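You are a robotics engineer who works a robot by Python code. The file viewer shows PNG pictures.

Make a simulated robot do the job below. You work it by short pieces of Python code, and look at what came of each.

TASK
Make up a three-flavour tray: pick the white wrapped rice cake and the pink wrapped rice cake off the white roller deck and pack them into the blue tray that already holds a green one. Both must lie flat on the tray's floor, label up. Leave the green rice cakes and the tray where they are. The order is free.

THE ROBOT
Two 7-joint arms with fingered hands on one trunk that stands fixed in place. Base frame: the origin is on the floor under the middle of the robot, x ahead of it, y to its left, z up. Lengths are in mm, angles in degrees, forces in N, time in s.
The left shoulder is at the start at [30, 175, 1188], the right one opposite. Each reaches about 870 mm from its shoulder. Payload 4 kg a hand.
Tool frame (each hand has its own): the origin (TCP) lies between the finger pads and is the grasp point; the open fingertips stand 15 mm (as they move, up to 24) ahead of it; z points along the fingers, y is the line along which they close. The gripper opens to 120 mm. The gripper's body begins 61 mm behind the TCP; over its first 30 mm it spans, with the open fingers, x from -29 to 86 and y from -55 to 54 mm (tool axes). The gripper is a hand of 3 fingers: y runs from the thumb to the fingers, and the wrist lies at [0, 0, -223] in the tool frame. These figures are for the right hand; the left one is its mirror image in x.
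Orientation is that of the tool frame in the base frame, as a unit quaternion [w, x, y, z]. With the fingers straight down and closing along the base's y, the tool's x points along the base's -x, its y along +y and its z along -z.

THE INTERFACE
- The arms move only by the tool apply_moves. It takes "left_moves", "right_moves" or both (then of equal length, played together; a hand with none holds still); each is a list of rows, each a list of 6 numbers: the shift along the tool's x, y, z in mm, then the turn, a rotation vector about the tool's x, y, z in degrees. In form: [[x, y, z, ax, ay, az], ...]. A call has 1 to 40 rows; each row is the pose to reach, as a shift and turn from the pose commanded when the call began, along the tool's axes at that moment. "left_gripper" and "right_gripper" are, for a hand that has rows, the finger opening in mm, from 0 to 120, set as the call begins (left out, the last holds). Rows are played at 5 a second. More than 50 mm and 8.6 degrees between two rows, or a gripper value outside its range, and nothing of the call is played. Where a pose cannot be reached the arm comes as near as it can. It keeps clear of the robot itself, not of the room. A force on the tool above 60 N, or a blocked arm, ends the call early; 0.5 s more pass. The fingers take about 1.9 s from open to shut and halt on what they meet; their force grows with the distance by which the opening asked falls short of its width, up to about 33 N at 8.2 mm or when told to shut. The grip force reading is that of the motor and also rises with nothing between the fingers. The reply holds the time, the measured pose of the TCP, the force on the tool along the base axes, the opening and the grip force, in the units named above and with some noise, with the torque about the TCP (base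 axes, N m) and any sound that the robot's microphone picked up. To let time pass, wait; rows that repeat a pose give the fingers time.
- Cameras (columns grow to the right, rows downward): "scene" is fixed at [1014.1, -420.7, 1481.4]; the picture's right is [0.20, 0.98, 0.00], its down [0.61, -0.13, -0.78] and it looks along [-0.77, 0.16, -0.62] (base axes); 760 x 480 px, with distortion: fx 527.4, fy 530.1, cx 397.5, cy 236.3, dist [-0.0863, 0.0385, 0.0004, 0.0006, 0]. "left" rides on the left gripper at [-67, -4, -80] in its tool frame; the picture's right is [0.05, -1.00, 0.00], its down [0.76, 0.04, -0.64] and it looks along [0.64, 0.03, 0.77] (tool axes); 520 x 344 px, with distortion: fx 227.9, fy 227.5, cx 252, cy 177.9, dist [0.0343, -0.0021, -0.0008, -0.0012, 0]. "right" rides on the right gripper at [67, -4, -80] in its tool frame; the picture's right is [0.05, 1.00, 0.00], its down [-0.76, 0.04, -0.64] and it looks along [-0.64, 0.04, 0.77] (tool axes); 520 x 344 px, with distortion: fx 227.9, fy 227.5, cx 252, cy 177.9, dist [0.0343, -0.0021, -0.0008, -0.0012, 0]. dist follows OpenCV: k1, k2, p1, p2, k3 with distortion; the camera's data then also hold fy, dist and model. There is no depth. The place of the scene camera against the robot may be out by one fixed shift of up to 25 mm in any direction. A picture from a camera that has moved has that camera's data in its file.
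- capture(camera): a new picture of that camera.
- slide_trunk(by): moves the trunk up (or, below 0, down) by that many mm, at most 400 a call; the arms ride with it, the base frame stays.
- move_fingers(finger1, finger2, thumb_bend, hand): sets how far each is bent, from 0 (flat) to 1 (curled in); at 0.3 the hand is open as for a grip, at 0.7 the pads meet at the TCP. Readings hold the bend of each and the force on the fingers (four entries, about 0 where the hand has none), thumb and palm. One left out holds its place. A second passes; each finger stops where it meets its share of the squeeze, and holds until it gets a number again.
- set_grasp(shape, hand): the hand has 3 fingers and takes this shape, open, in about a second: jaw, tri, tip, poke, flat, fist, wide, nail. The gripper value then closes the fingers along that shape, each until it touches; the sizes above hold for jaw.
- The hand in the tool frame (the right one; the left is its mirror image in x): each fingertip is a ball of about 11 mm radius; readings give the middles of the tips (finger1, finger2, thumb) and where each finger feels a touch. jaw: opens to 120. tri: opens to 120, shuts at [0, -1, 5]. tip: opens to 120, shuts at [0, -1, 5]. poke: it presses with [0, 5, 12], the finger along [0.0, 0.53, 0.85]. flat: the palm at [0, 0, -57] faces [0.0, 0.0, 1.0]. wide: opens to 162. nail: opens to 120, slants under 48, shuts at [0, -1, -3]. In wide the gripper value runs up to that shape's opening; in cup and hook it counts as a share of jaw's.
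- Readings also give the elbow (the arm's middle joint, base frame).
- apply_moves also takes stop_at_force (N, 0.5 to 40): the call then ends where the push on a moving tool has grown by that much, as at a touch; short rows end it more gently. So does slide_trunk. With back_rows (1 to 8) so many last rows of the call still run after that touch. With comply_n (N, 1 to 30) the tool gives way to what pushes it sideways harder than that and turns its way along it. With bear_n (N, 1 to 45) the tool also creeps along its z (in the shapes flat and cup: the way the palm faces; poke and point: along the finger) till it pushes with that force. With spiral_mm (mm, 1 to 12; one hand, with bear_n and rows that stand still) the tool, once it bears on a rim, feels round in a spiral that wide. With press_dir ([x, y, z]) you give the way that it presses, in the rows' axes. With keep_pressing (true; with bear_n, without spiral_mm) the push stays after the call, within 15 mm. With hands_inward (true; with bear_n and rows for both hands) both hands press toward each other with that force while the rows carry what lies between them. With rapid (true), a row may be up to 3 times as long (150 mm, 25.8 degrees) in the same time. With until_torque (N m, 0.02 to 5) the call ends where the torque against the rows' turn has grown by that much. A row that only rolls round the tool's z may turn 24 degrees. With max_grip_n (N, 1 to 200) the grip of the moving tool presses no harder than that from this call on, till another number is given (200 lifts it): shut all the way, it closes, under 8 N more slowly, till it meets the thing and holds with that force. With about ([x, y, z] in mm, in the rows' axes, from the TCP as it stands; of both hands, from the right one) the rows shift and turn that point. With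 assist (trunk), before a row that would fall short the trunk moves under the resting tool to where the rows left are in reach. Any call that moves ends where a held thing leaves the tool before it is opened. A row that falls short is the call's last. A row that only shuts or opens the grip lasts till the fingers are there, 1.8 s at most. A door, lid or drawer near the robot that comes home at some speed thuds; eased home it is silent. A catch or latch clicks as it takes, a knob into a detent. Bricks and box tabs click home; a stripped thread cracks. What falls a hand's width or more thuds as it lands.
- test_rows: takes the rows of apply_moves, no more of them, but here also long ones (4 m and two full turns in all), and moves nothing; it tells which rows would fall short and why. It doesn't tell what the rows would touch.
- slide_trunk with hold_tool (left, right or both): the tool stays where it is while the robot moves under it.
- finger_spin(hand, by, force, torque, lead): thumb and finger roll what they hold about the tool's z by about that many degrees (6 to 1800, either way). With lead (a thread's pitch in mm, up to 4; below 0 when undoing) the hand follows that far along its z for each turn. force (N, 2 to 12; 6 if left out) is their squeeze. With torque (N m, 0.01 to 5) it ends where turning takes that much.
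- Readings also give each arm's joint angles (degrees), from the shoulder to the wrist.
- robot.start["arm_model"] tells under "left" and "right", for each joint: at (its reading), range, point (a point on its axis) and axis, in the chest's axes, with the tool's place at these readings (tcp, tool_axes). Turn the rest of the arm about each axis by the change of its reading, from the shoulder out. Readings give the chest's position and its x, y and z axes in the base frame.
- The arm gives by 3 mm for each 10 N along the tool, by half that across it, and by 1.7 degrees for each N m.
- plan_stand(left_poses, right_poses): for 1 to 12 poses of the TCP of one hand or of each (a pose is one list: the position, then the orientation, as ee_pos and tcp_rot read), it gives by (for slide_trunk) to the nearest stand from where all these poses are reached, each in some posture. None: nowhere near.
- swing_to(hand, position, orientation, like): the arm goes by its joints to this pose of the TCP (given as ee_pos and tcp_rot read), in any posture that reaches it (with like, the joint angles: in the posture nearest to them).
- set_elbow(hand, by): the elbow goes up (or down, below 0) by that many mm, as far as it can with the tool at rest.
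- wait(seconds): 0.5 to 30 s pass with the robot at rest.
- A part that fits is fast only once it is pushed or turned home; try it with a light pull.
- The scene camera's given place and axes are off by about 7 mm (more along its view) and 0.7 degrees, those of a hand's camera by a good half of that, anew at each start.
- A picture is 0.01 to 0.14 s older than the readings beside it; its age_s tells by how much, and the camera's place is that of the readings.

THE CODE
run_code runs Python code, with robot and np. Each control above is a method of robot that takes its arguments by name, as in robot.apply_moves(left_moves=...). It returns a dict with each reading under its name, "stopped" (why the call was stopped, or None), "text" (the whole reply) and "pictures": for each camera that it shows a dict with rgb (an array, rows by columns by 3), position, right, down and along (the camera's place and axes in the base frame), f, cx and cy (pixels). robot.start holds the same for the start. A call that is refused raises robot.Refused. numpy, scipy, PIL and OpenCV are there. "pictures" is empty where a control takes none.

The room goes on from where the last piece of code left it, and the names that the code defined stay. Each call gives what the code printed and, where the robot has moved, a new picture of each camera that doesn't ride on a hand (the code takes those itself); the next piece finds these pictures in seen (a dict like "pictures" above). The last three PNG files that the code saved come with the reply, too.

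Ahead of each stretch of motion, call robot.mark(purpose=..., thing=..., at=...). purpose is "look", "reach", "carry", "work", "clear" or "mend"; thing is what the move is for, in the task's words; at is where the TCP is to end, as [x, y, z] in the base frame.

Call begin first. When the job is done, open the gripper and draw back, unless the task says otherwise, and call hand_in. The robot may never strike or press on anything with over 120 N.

Request:
begin()

```text
The code runs in /workdir/runs/start0.
time_s: 0.0
left_ee_pos: [525.8, -6.6, 1161.6]
left_tcp_rot: [0.0, 0.0, 1.0, -0.001]
left_contact_force: [1.2, -0.1, -0.3]
left_moment: [-0.01, -0.01, 0.02]
left_grip_width: 119.8
left_gripper_force: 0.1
left_shape: jaw
left_bend: [0.3, 0.3, 0.3]
left_finger forces: [0.0, 0.1, 0.0, 0.1, 0.0, 0.0]
left_fingertips: [[-15.1, 71.2, 4.6], [15.6, 71.5, 5.4], [-0.3, -71.8, 3.0]]
left_joint angles: [-30.6, 43.9, -8.7, 70.9, -12.7, 74.2, 118.3]
left_elbow: [252.0, 131.3, 1435.0]
right_ee_pos: [151.9, -541.1, 1078.1]
right_tcp_rot: [0.0, 0.0, 1.0, -0.001]
right_contact_force: [-0.4, -1.3, -0.1]
right_moment: [-0.01, 0.0, 0.01]
right_grip_width: 120.3
right_gripper_force: 0.0
right_shape: jaw
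right_bend: [0.3, 0.3, 0.3]
right_finger forces: [0.0, 0.1, 0.1, 0.0, 0.0, 0.0]
right_fingertips: [[14.8, 69.5, 5.4], [-15.1, 70.0, 4.6], [-0.4, -71.6, 2.6]]
right_joint angles: [61.7, 0.2, -6.6, 115.5, -10.1, 46.0, -152.4]
right_elbow: [43.4, -324.0, 1487.7]
trunk travel left (down, up): [-250.0, 290.0]
chest position: [-0.3, -0.9, 1188.4]
chest axes: [[1.0, 0.0004, -0.0003], [-0.0004, 1.0, 0.0], [0.0003, 0.0, 1.0]]
at 0 s; pictures: scene
```

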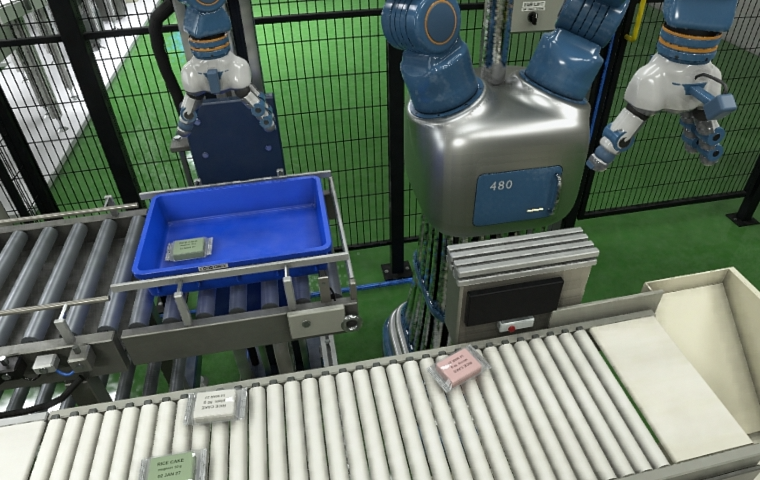

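```python
from PIL import Image
import cv2, json
print(robot.start.keys())
print(robot.start['arm_model'])
P={}
for c in ['scene','left','right']:
    r=robot.capture(camera=c)
    print(r.keys())
    p=r['pictures'][c]
    P[c]=p
    print({k:v for k,v in p.items() if k!='rgb'})
    im=Image.fromarray(p['rgb']); im=im.resize((im.width*2,im.height*2),Image.LANCZOS); im.save(f'{c}0.png')
```

```text
dict_keys(['stopped', 'text', 'time_s', 'left_ee_pos', 'left_tcp_rot', 'left_contact_force', 'left_moment', 'left_grip_width', 'left_gripper_force', 'left_shape', 'left_bend', 'left_finger forces', 'left_fingertips', 'left_joint angles', 'left_elbow', 'right_ee_pos', 'right_tcp_rot', 'right_contact_force', 'right_moment', 'right_grip_width', 'right_gripper_force', 'right_shape', 'right_bend', 'right_finger forces', 'right_fingertips', 'right_joint angles', 'right_elbow', 'trunk travel left (down, up)', 'chest position', 'chest axes', 'pictures', 'arm_model'])
{'left': {'at': [-30.57, 43.89, -8.73, 70.91, -12.74, 74.2, 118.25], 'range': [[-129.0, 129.0], [-84.0, 118.0], [-147.0, 147.0], [2.0, 147.0], [-164.0, 164.0], [-115.0, 115.0], [-172.0, 172.0]], 'point': [[29.7, 120.2, -150.1], [29.7, 175.1, 0.2], [89.2, 166.7, 79.9], [253.1, 130.8, 245.5], [348.6, 88.5, 252.5], [525.7, -6.6, 195.7], [525.7, -6.6, 125.7]], 'axis': [[-0.0003, 0.3429, 0.9394], [0.5087, 0.8088, -0.2951], [-0.5967, 0.084, -0.7981], [0.4086, 0.8878, -0.212], [-0.8478, 0.4552, 0.2721], [0.4731, 0.881, 0.0001], [-0.0003, 0.0001, 1.0]], 'slides': [False, False, False, False, False, False, False], 'tcp': [525.8, -6.6, -26.9], 'tool_axes': [[-1.0, -0.0003, -0.0003], [-0.0003, 1.0, 0.0], [0.0003, -0.0001, -1.0]]}, 'right': {'at': [61.71, 0.22, -6.59, 115.47, -10.12, 46.03, -152.42], 'range': [[-129.0, 129.0], [-84.0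, 118.0], [-147.0, 147.0], [2.0, 147.0], [-164.0, 164.0], [-115.0, 115.0], [-172.0, 172.0]], 'point': [[29.7, -120.1, -150.1], [29.7, -175.0, 0.2], [29.8, -209.5, 93.9], [43.5, -321.5, 300.9], [82.0, -408.9, 258.1], [151.6, -542.2, 113.1], [151.7, -542.2, 43.1]], 'axis': [[0.0003, 0.3429, -0.9394], [0.8805, 0.4452, 0.1627], [0.0015, -0.346, 0.9382], [0.9291, 0.3475, 0.1266], [0.3333, -0.638, -0.6941], [0.8865, 0.4628, 0.0002], [0.0003, -0.0001, -1.0]], 'slides': [False, False, False, False, False, False, False], 'tcp': [151.7, -542.2, -109.5], 'tool_axes': [[-1.0, 0.0002, -0.0003], [0.0002, 1.0, -0.0001], [0.0003, -0.0001, -1.0]]}}
dict_keys(['stopped', 'text', 'taken', 'pictures'])
{'position': array([1014.1, -420.7, 1481.4]), 'right': array([0.2042, 0.9789, 0.    ]), 'down': array([ 0.6087, -0.127 , -0.7832]), 'along': array([-0.7667,  0.1599, -0.6218]), 'f': 527.4, 'cx': 397.5, 'cy': 236.3, 'fy': 530.1, 'dist': array([-0.0863,  0.0385,  0.0004,  0.0006,  0.    ]), 'model': 'radial', 'age_s': 0.043}
dict_keys(['stopped', 'text', 'taken', 'pictures'])
{'position': array([ 593.5,  -10. , 1240.8]), 'right': array([-0.0535, -0.9986,  0.0015]), 'down': array([-0.7631,  0.0418,  0.6449]), 'along': array([-0.644 ,  0.0334, -0.7643]), 'f': 227.9, 'cx': 252.0, 'cy': 177.9, 'fy': 227.5, 'dist': array([ 0.0343, -0.0021, -0.0008, -0.0012,  0.    ]), 'model': 'radial', 'age_s': 0.017}
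dict_keys(['stopped', 'text', 'taken', 'pictures'])
{'position': array([  84.3, -545.2, 1158.4]), 'right': array([-0.0542,  0.9985,  0.0014]), 'down': array([0.7654, 0.0407, 0.6422]), 'along': array([ 0.6412,  0.036 , -0.7665]), 'f': 227.9, 'cx': 252.0, 'cy': 177.9, 'fy': 227.5, 'dist': array([ 0.0343, -0.0021, -0.0008, -0.0012,  0.    ]), 'model': 'radial', 'age_s': 0.029}
at 0 s; pictures: scene0.png, left0.png, right0.png
```

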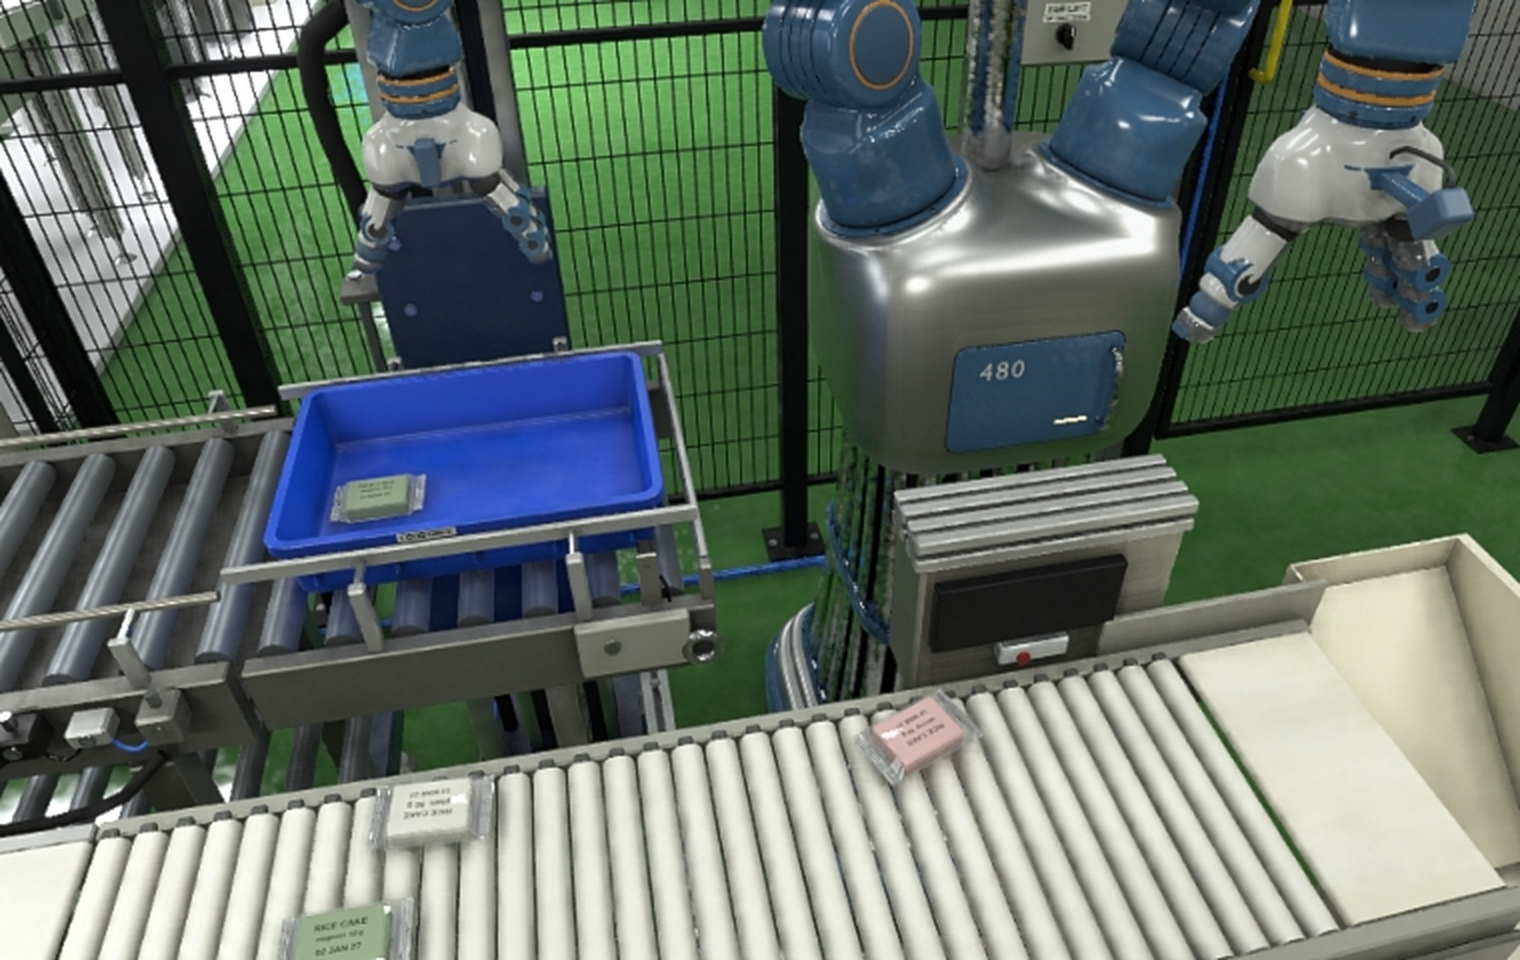

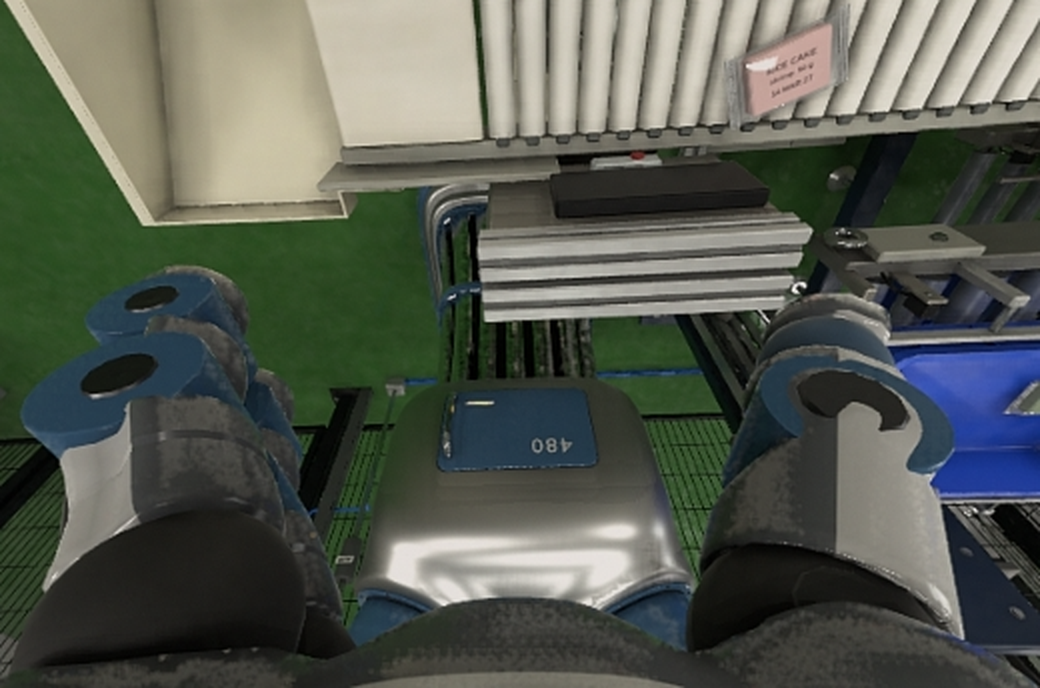

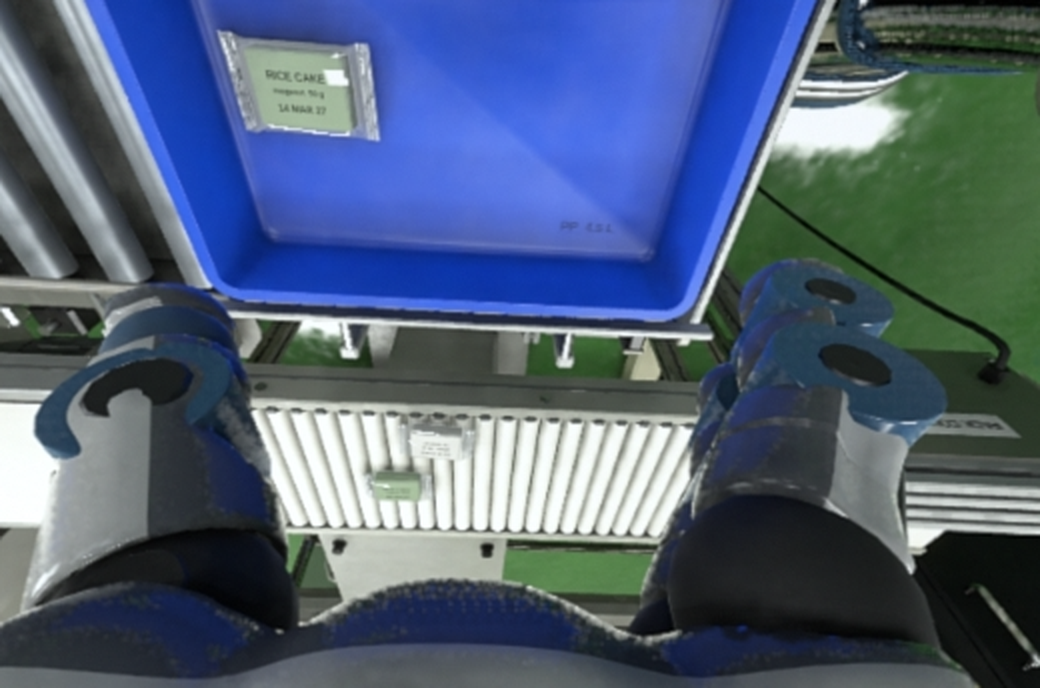

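```python
def crop(p,x0,y0,x1,y1,s,name,grid=10):
    from PIL import ImageDraw
    rgb=p['rgb'] if isinstance(p,dict) else p
    im=Image.fromarray(rgb[y0:y1,x0:x1]).resize(((x1-x0)*s,(y1-y0)*s),Image.BICUBIC)
    d=ImageDraw.Draw(im)
    if grid:
        for x in range((x0//grid+1)*grid,x1,grid):
            X=(x-x0+0.5)*s; d.line([(X,0),(X,8)],fill=(255,0,0)); d.text((X+2,8),str(x),fill=(255,0,0))
        for y in range((y0//grid+1)*grid,y1,grid):
            Y=(y-y0+0.5)*s; d.line([(0,Y),(8,Y)],fill=(255,0,0)); d.text((10,Y-5),str(y),fill=(255,0,0))
    if name: im.save(name)
    return im
def K(p): return np.array([[p['f'],0,p['cx']],[0,p['fy'],p['cy']],[0,0,1]])
def Rc(p): return np.array([p['right'],p['down'],p['along']])
def ray(p,u,v):
    n=cv2.undistortPoints(np.array([[[u,v]]],float),K(p),np.array(p['dist'],float))[0,0]
    d=Rc(p).T@np.array([n[0],n[1],1]); return np.array(p['position'],float),d/np.linalg.norm(d)
def proj(p,X):
    X=np.atleast_2d(np.array(X,float)); Xc=(X-p['position'])@Rc(p).T
    return cv2.projectPoints(Xc,np.zeros(3),np.zeros(3),K(p),np.array(p['dist'],float))[0][:,0]
def onz(p,u,v,z):
    o,d=ray(p,u,v); return o+d*(z-o[2])/d[2]
def tri(obs):
    A=np.zeros((3,3));b=np.zeros(3);rs=[]
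    for p,u,v in obs:
        o,d=ray(p,u,v);M=np.eye(3)-np.outer(d,d);A+=M;b+=M@o;rs.append((o,M))
    X=np.linalg.solve(A,b); return X.round(1),[round(np.linalg.norm(M@(X-o)),1) for o,M in rs]
def join(ims,name):
    W=sum(i.width for i in ims);H=max(i.height for i in ims);o=Image.new('RGB',(W,H));x=0
    for i in ims:o.paste(i,(x,0));x+=i.width
    o.save(name)
join([crop(P['scene'],415,330,505,405,8,None),crop(P['left'],350,0,440,75,8,None)],'a.png')
join([crop(P['scene'],130,375,260,480,6,None),crop(P['right'],170,190,260,270,8,None)],'b.png')
join([crop(P['scene'],150,220,230,280,8,None),crop(P['right'],100,5,200,80,8,None)],'c.png')
```

```text
at 0 s; pictures: a.png, b.png, c.png
```

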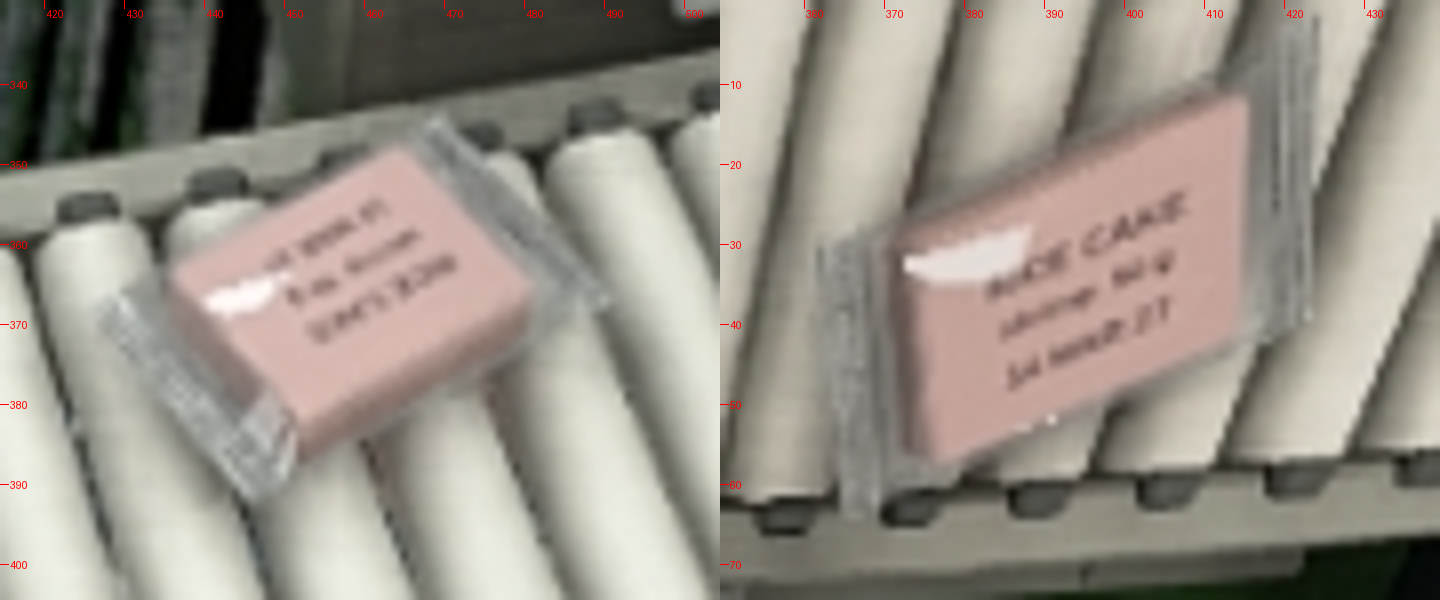

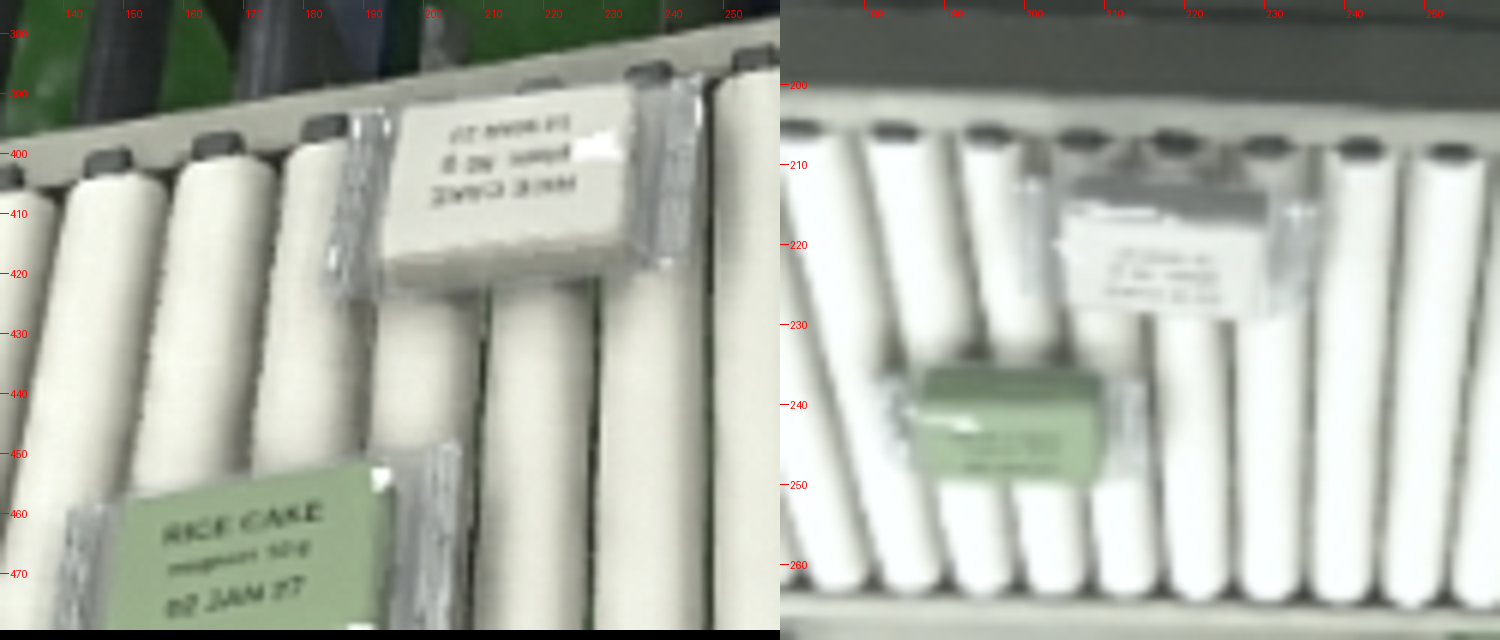

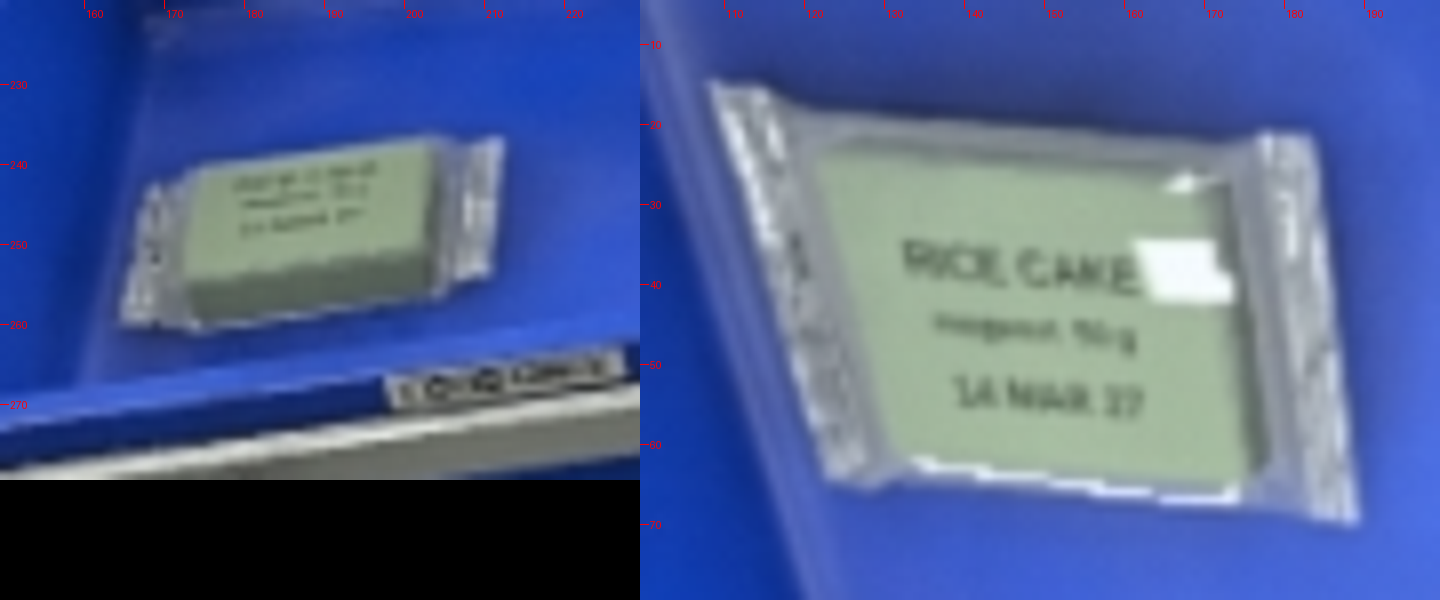

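```python
S,L,Rr=P['scene'],P['left'],P['right']
print('pink')
for s,l in [((436,363),(414,39)),((464,348),(376,57)),((481,365),(373,30.5)),((452,382),(415,11.5))]:
    print(tri([(S,*s),(L,*l)]))
print('white')
for s,l in [((197,392),(205,216)),((234,388.5),(230,217.5)),((233,414),(230,229.5)),((193.5,417),(205.5,227.5))]:
    print(tri([(S,*s),(Rr,*l)]))
print('green')
for s,l in [((174,240.5),(121,24)),((203,237.5),(169,27)),((202.5,250),(174.5,65)),((172.5,254),(131,62))]:
    print(tri([(S,*s),(Rr,*l)]))
crop(S,100,150,380,370,5,'a.png',20)
crop(Rr,0,0,460,220,3,'b.png',20)
crop(L,200,0,520,280,4,'c.png',20)
```

```text
pink
(array([ 513.8, -258. ,  819.1]), [np.float64(4.8), np.float64(4.8)])
(array([ 493.1, -206.6,  818.8]), [np.float64(5.7), np.float64(5.7)])
(array([ 530.4, -190.8,  818. ]), [np.float64(6.0), np.float64(6.0)])
(array([ 550.3, -244.2,  817.6]), [np.float64(6.9), np.float64(6.9)])
white
(array([ 493.7, -626.6,  811.1]), [np.float64(4.1), np.float64(4.1)])
(array([ 497.8, -570.2,  810.3]), [np.float64(3.2), np.float64(3.2)])
(array([ 542.8, -570.6,  810.3]), [np.float64(3.2), np.float64(3.2)])
(array([ 536.7, -628.6,  810.5]), [np.float64(4.2), np.float64(4.2)])
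green
(array([ 130.6, -695.1,  829.2]), [np.float64(1.7), np.float64(1.7)])
(array([ 129.8, -639.4,  826.9]), [np.float64(2.6), np.float64(2.6)])
(array([ 171. , -638.4,  827.9]), [np.float64(4.0), np.float64(4.0)])
(array([ 171.3, -694.8,  828. ]), [np.float64(3.1), np.float64(3.1)])
at 0 s; pictures: a.png, b.png, c.png
```

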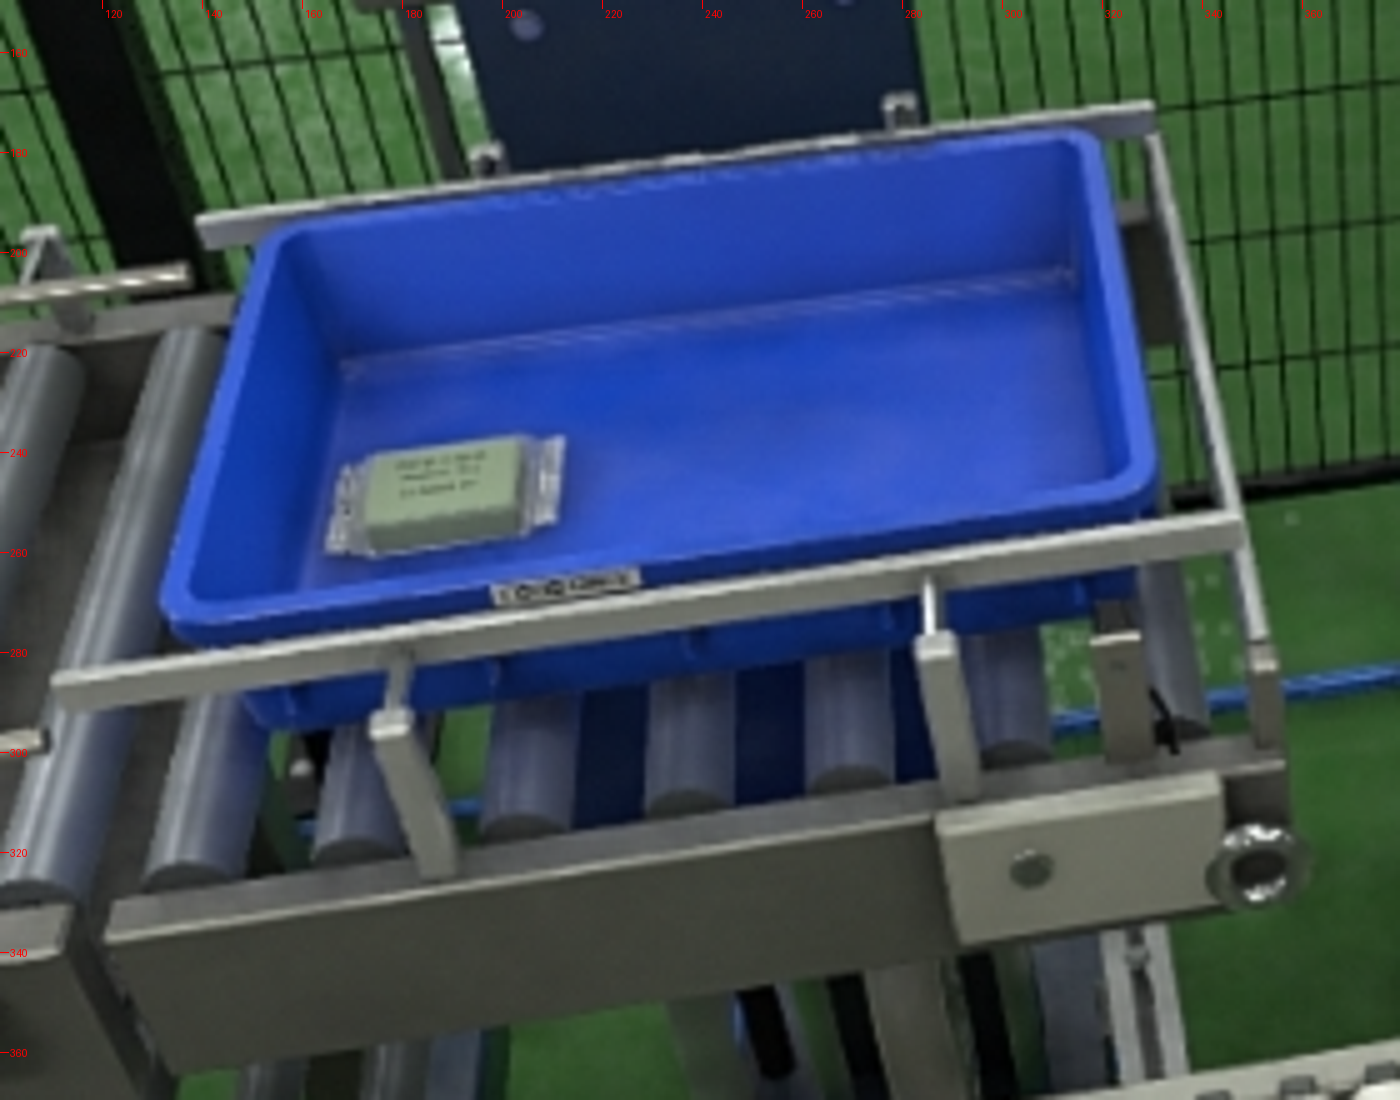

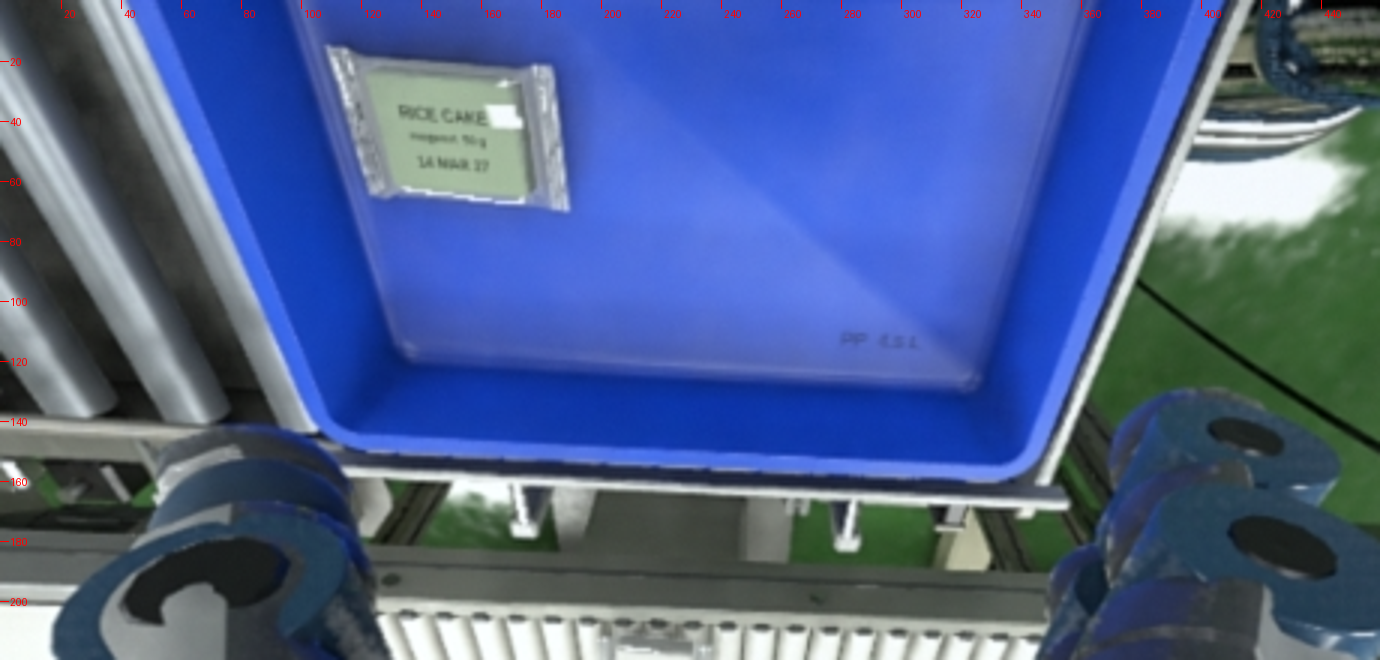

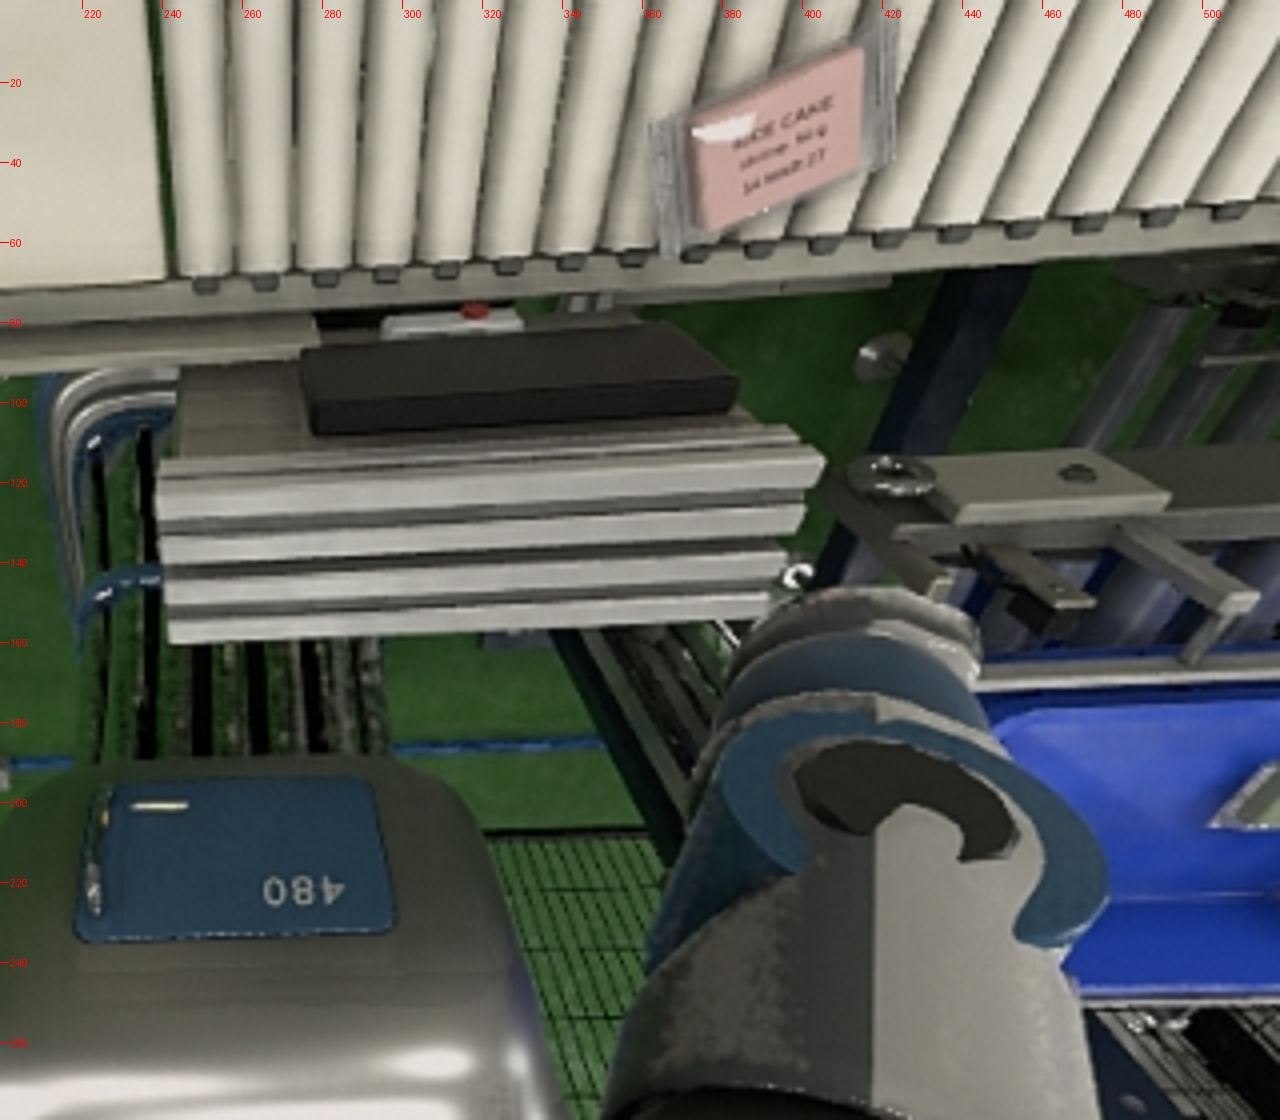

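```python
from scipy.spatial.transform import Rotation as Rot
def Rq(q): return Rot.from_quat([q[1],q[2],q[3],q[0]]).as_matrix()
def qR(R): q=Rot.from_matrix(R).as_quat(); return [q[3],q[0],q[1],q[2]]
st=robot.start
from PIL import ImageDraw
def mark(p,X,box,s,name,col=(255,0,0)):
    im=crop(p,*box,s,None); d=ImageDraw.Draw(im)
    for u,v in proj(p,X):
        U,V=(u-box[0]+.5)*s,(v-box[1]+.5)*s; d.ellipse([U-3,V-3,U+3,V+3],outline=col,fill=col)
    if name: im.save(name)
    return im
tips={h:np.array(st[h+'_ee_pos'])+np.array(st[h+'_fingertips'])@Rq(st[h+'_tcp_rot']).T for h in ['left','right']}
print(tips)
join([mark(S,tips['left'],(575,100,735,190),6,None),mark(S,tips['right'],(165,80,285,150),6,None)],'a.png')
crop(S,430,215,620,345,6,'b.png')
print('tray rim inner corners', tri([(S,137,271),(Rr,109,144)]), tri([(S,326,245),(Rr,342,155)]))
print('rail end',tri([(S,347.5,252),(Rr,355,166)]))
print('box',tri([(S,448,247),(L,391,153)]),tri([(S,581,228),(L,242,160)]),tri([(S,598,250),(L,239,118)]),tri([(S,455,270),(L,405,114)]))
```

```text
{'left': array([[ 540.9       ,   64.59065761, 1156.85760934],
       [ 510.2       ,   64.88905701, 1156.05701094],
       [ 526.1       ,  -78.40585639, 1158.74360586]]), 'right': array([[ 137.1       , -471.61093899, 1072.56101094],
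       [ 167.        , -471.10933999, 1073.36000934],
       [ 152.3       , -612.70505679, 1075.64320506]])}
tray rim inner corners (array([ 267.3, -732.3,  876.6]), [np.float64(4.0), np.float64(4.0)]) (array([ 268.4, -399. ,  877. ]), [np.float64(2.1), np.float64(2.1)])
rail end (array([ 291.6, -365.9,  871.6]), [np.float64(5.4), np.float64(5.4)])
box (array([ 388.9, -209.7,  945.4]), [np.float64(5.1), np.float64(5.1)]) (array([393.8,  18.6, 951.8]), [np.float64(6.0), np.float64(6.0)]) (array([460.6,  15.5, 954.9]), [np.float64(2.2), np.float64(2.2)]) (array([ 445.1, -212.7,  941. ]), [np.float64(0.9), np.float64(0.9)])
at 0 s; pictures: a.png, b.png
```

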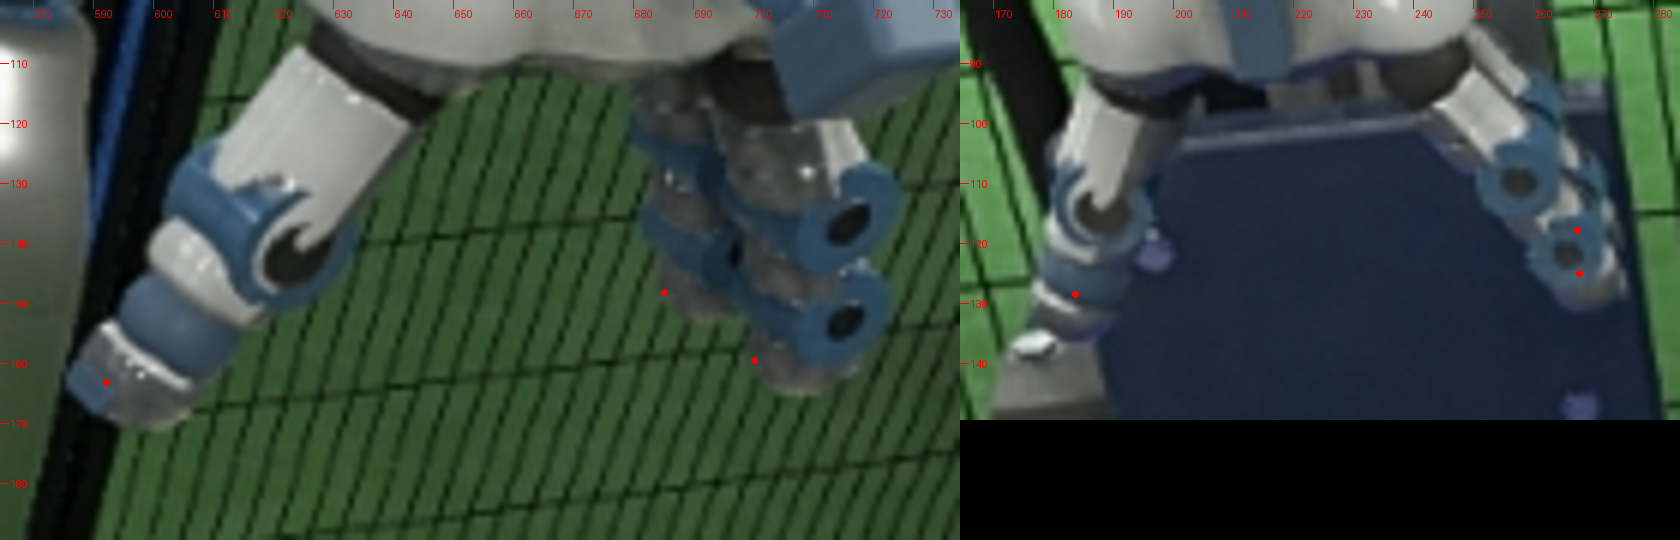

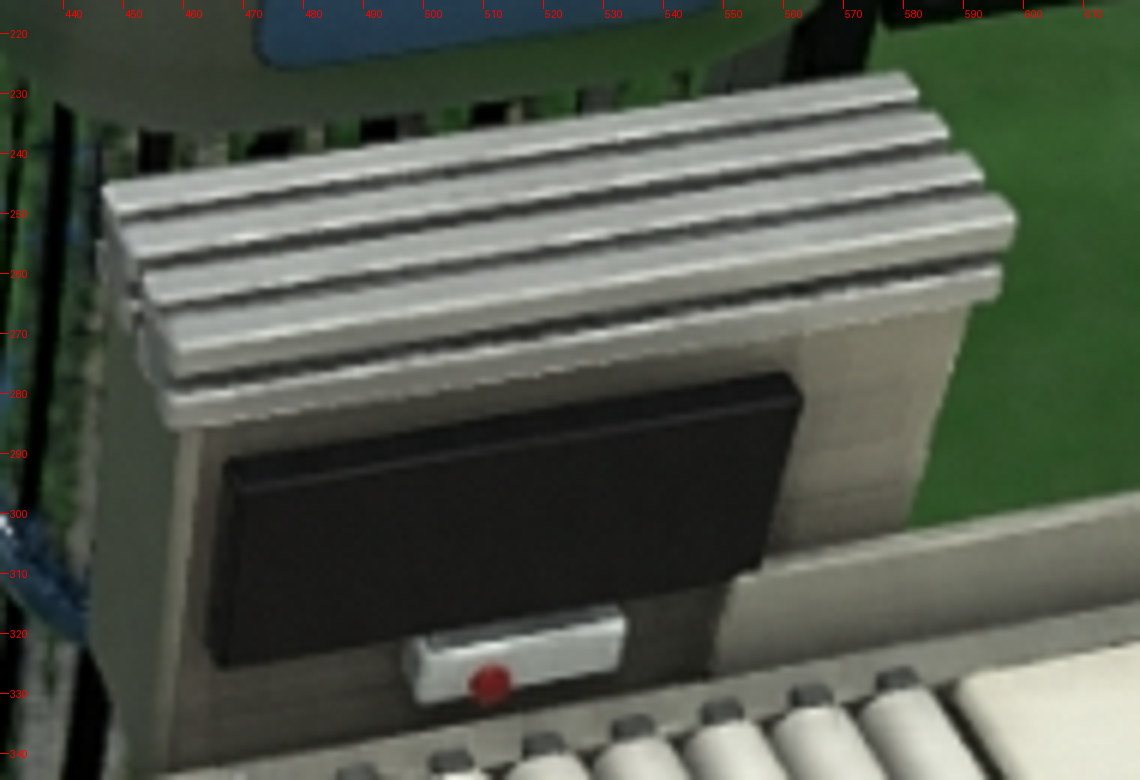

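```python
from scipy.optimize import least_squares
def adj(p,v):
    q=dict(p); R=Rot.from_rotvec(np.radians(v[3:6])).as_matrix()
    q['position']=np.array(p['position'])+v[:3]
    for k in ['right','down','along']: q[k]=R@np.array(p[k])
    return q
pts={
'pA':{'S':(436,363),'L':(414,39)},'pB':{'S':(464,348),'L':(376,57)},'pC':{'S':(481,365),'L':(373,30.5)},'pD':{'S':(452,382),'L':(415,11.5)},
'wA':{'S':(197,392),'R':(205,216)},'wB':{'S':(234,388.5),'R':(230,217.5)},'wC':{'S':(233,414),'R':(230,229.5)},'wD':{'S':(193.5,417),'R':(205.5,227.5)},
'gA':{'S':(174,240.5),'R':(121,24)},'gB':{'S':(203,237.5),'R':(169,27)},'gC':{'S':(202.5,250),'R':(174.5,65)},'gD':{'S':(172.5,254),'R':(131,62)},
'b1':{'S':(447,245.3),'L':(391,153)},'b2':{'S':(579.5,226.5),'L':(241.5,160)},'b3':{'S':(598.5,250),'L':(238.5,122.5)},'b4':{'S':(459,273),'L':(405.5,114)},
'k1':{'S':(469.5,296),'L':(384,94)},'k2':{'S':(563,280.5),'L':(277,101)},
'red':{'S':(511,328.3),'L':(318,77)},
'rail':{'S':(347.5,252),'R':(355,166)},
'ring':{'S':(351.5,323.5),'L':(422,118)},'bolt':{'S':(306,323.3),'L':(469,117.5)},
}
# roller end caps (dark), counted from the +y end
join([crop(S,390,315,600,375,7,None)],'a.png')
join([crop(L,235,40,520,85,5,None)],'b.png')
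join([crop(S,30,340,410,430,4,None)],'c.png')
```

```text
at 0 s; pictures: a.png, b.png, c.png
```

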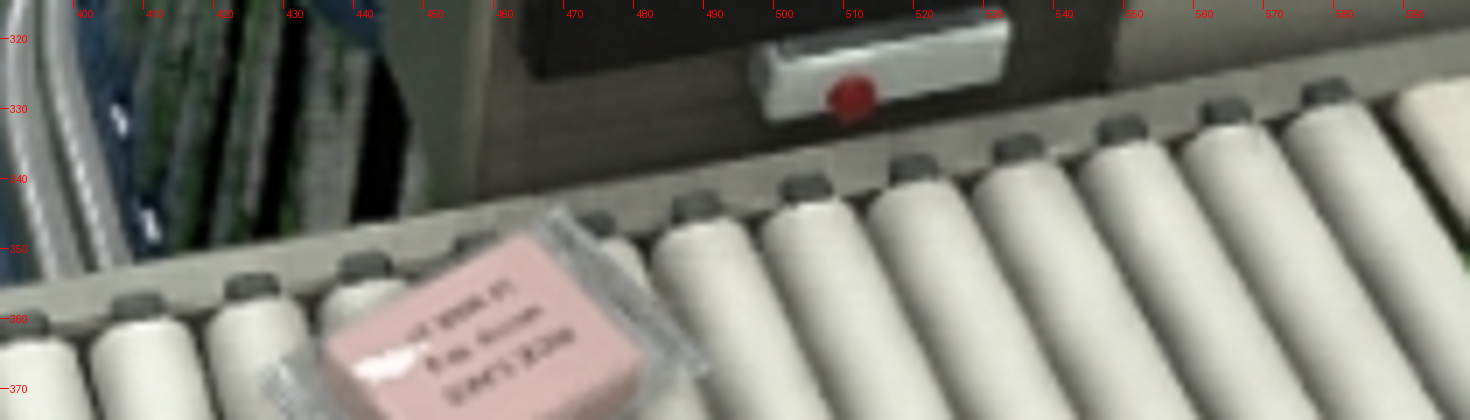

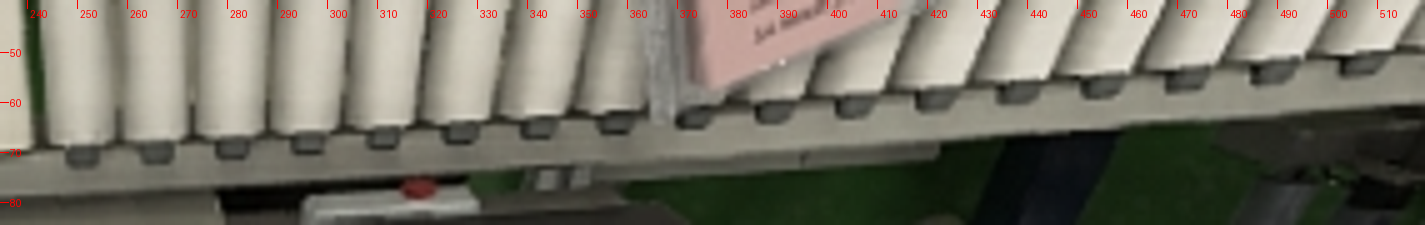

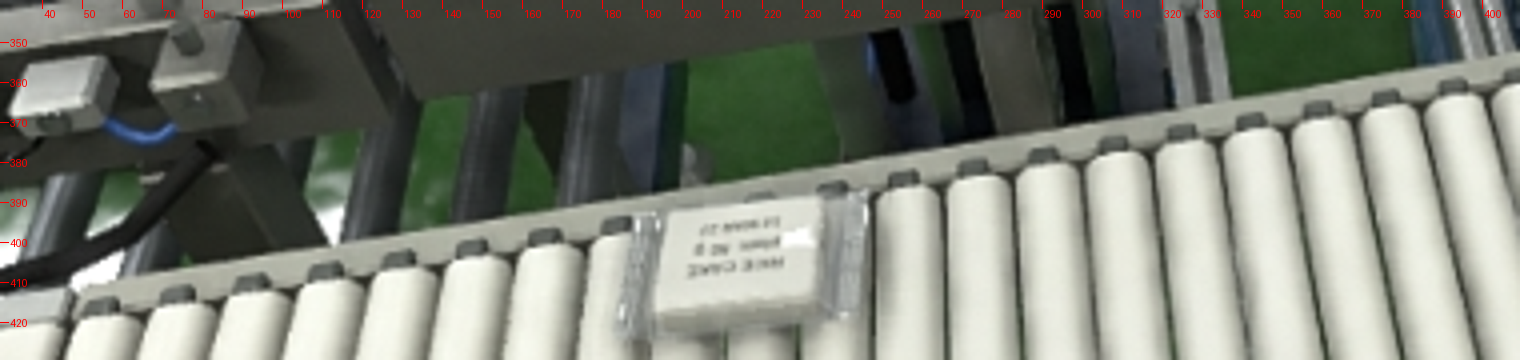

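```python
capS={0:(579,327.5),1:(564.7,330.3),2:(549.8,333),3:(535,335.6),4:(520,338.4),5:(504.6,341.3),6:(489,344),9:(441.7,352.5),10:(425.5,355.3),11:(409,358.2),12:(392.7,361),13:(376,363.8),14:(359.3,366.6),15:(342,369.6),16:(325,372.5),17:(307.7,375.4),18:(290,378.3),19:(272.7,381.2),20:(255.2,384),21:(237.3,386.8),24:(183.5,395.6),25:(165.7,398.5),26:(147.5,401.3)}
capL={0:(251,70.8),1:(266,70),2:(281,69),3:(296.2,68),4:(311.2,67),5:(326.6,66),6:(342.2,65),7:(357.7,64),9:(389,61.8),10:(405.2,60.6),11:(421.5,59.3),12:(438,58),13:(454.5,56.6),14:(471.8,55.2),15:(489,53.8),16:(506.6,52.2)}
for k in [0,5,10,16]: print(k,tri([(S,*capS[k]),(L,*capL[k])]))
cr=[(172,205.6),(184,206),(195.6,206.3),(207.4,206.9),(219,207.3),(230.5,207.7),(242,208),(253.4,208.5)]
for c in cr: print(onz(Rr,*c,795).round(1))
for k in [19,20,21,24,25,26]: print(k,onz(S,*capS[k],795).round(1))
```

```text
0 (array([482.1,   1.9, 806.1]), [np.float64(7.4), np.float64(7.4)])
5 (array([ 481.3, -131.7,  803.7]), [np.float64(6.6), np.float64(6.6)])
10 (array([ 479.8, -266.4,  800.7]), [np.float64(6.1), np.float64(6.1)])
16 (array([ 479. , -430. ,  797.9]), [np.float64(5.7), np.float64(5.7)])
[ 481.3 -707.4  795. ]
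[ 481.3 -680.2  795. ]
[ 481.  -653.8  795. ]
[ 481.7 -626.8  795. ]
[ 481.7 -600.   795. ]
[ 481.7 -573.3  795. ]
[ 481.4 -546.5  795. ]
[ 481.7 -519.8  795. ]
19 [ 484.  -510.3  795. ]
20 [ 484.  -537.6  795. ]
21 [ 484.  -565.2  795. ]
24 [ 484.8 -647.4  795. ]
25 [ 485.1 -674.3  795. ]
26 [ 485.2 -701.7  795. ]
at 0 s; pictures: none, as the robot has not moved
```

```python
capR={26-i:c for i,c in enumerate(cr)}
names=list(pts)
cams0={'S':S,'L':L,'R':Rr}
X0=np.array([tri([(cams0[c],*uv) for c,uv in pts[n].items()])[0] for n in names])
tipobs=[(tips['left'][2],(598.5,160.5)),(tips['left'][0],(707.5,155.5)),(tips['left'][1],(692.5,145)),(tips['right'][2],(184,130.5)),(tips['right'][1],(268.5,125.5))]
def unpack(x):
    C={c:adj(cams0[c],x[6*i:6*i+6]) for i,c in enumerate('SLR')}
    return C,x[18:23],x[23:].reshape(-1,3)
def res(x):
    C,cp,X=unpack(x); r=[]
    r+=list(x[0:3]/14)+list(x[3:6]/0.5)
    for i in (1,2): r+=list(x[6*i:6*i+3]/2.5)+list(x[6*i+3:6*i+6]/0.3)
    for n,Xi in zip(names,X):
        for c,uv in pts[n].items(): r+=list((proj(C[c],Xi)[0]-uv)/1.0)
    for c,d in (('S',capS),('L',capL),('R',capR)):
        ks=np.array(list(d)); Xs=np.stack([cp[0]+cp[4]*ks,cp[1]-cp[3]*ks,cp[2]+0*ks],1)
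        r+=list(((proj(C[c],Xs)-np.array(list(d.values())))/0.8).ravel())
    for Xi,uv in tipobs: r+=list((proj(C['S'],Xi)[0]-uv)/2.0)
    for g in 'pwg':
        zs=np.array([X[names.index(g+k)][2] for k in 'ABCD']); r+=list((zs-zs.mean())/1.0)
    return np.array(r)
x0=np.r_[np.zeros(18),[481,2,800,27,0],X0.ravel()]
sol=least_squares(res,x0,loss='soft_l1')
C,cp,X=unpack(sol.x)
np.set_printoptions(suppress=True,precision=2,linewidth=150)
print(sol.x[:18].reshape(3,6),cp,np.sqrt(np.mean(sol.fun**2)))
for n,Xi in zip(names,X): print(n,Xi,[ (proj(C[c],Xi)[0]-uv).round(1) for c,uv in pts[n].items()])
for Xi,uv in tipobs: print(proj(C['S'],Xi)[0]-uv)
PT=dict(zip(names,X))
for g in 'pwg':
    A,B,Cc,D=[PT[g+k] for k in 'ABCD']; c=(A+B+Cc+D)/4; l=(B-A+Cc-D)/2; w=(D-A+Cc-B)/2
    print(g,c,np.linalg.norm(l),np.degrees(np.arctan2(l[1],l[0])),np.linalg.norm(w),np.degrees(np.arctan2(w[1],w[0])))
```

```text
[[-5.93 -1.88 -9.63 -0.34  0.38 -0.1 ]
 [ 2.42  1.87  1.45  0.11 -0.38  0.09]
 [-1.45  2.86  2.56  0.13 -0.    0.15]] [479.37   0.37 797.78  27.07   0.02] 0.3119058011929788
pA [ 513.59 -262.1   815.43] [array([0.2, 1. ]), array([0.1, 0.7])]
pB [ 492.51 -210.31  815.2 ] [array([0.2, 0. ]), array([0.2, 0.1])]
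pC [ 530.3  -194.45  815.14] [array([ 0.3, -0. ]), array([0.3, 0.2])]
pD [ 550.46 -247.94  815.25] [array([-0.3, -0.3]), array([-0.2, -0.3])]
wA [ 490.98 -624.72  815.27] [array([-0.2,  0.1]), array([ 0.4, -0.2])]
wB [ 495.15 -569.32  815.1 ] [array([ 0.2, -0.1]), array([-0.3,  0.2])]
wC [ 539.72 -569.66  815.14] [array([ 0.2, -0. ]), array([-0.4,  0.1])]
wD [ 533.75 -626.47  815.19] [array([-0.3, -0. ]), array([ 0.5, -0.1])]
gA [ 129.6  -693.52  831.82] [array([0.8, 0.5]), array([-0.3, -0. ])]
gB [ 128.63 -638.01  831.49] [array([ 0.3, -0.4]), array([-0.2,  0.1])]
gC [ 169.65 -637.72  831.66] [array([-0.8, -0.1]), array([ 0.5, -0.1])]
gD [ 170.02 -693.51  831.68] [array([-0.2, -0. ]), array([ 0.1, -0. ])]
b1 [ 384.46 -214.51  940.28] [array([-0.1, -0.1]), array([-0. , -0.1])]
b2 [380.49  20.45 936.41] [array([0.1, 0.1]), array([0.1, 0.1])]
b3 [448.16  18.81 939.63] [array([0.3, 0.3]), array([0.2, 0.3])]
b4 [ 447.63 -214.01  937.26] [array([-0.2, -0.4]), array([-0.2, -0.4])]
k1 [ 461.43 -198.05  897.68] [array([0.1, 0.2]), array([0.1, 0.2])]
k2 [459.47 -39.66 896.11] [array([0.3, 0.3]), array([0.2, 0.3])]
red [ 465.34 -119.56  809.96] [array([0.1, 0.1]), array([0.1, 0.1])]
rail [ 289.28 -367.18  875.01] [array([-0.7,  0.4]), array([0.6, 0.1])]
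ring [ 348.44 -374.84  757.64] [array([-0.2, -0.3]), array([-0.2, -0.4])]
bolt [ 353.32 -454.81  780.26] [array([0.1, 0.2]), array([0.1, 0.2])]
[ 0.59 -0.47]
[1.11 0.12]
[ 0.41 -0.67]
[ 0.42 -1.14]
[ 0.61 -0.35]
p [ 521.71 -228.7   815.25] 56.53390795101536 111.38929354792808 40.23599681463978 21.892677433536733
w [ 514.9  -597.54  815.18] 56.33201094123595 84.83752495655048 43.68631646844473 -1.3724337495160681
g [ 149.48 -665.69  831.66] 55.658330542322986 90.6843171644378 40.71682495741696 0.20844089682992736
at 0 s; pictures: none, as the robot has not moved
```

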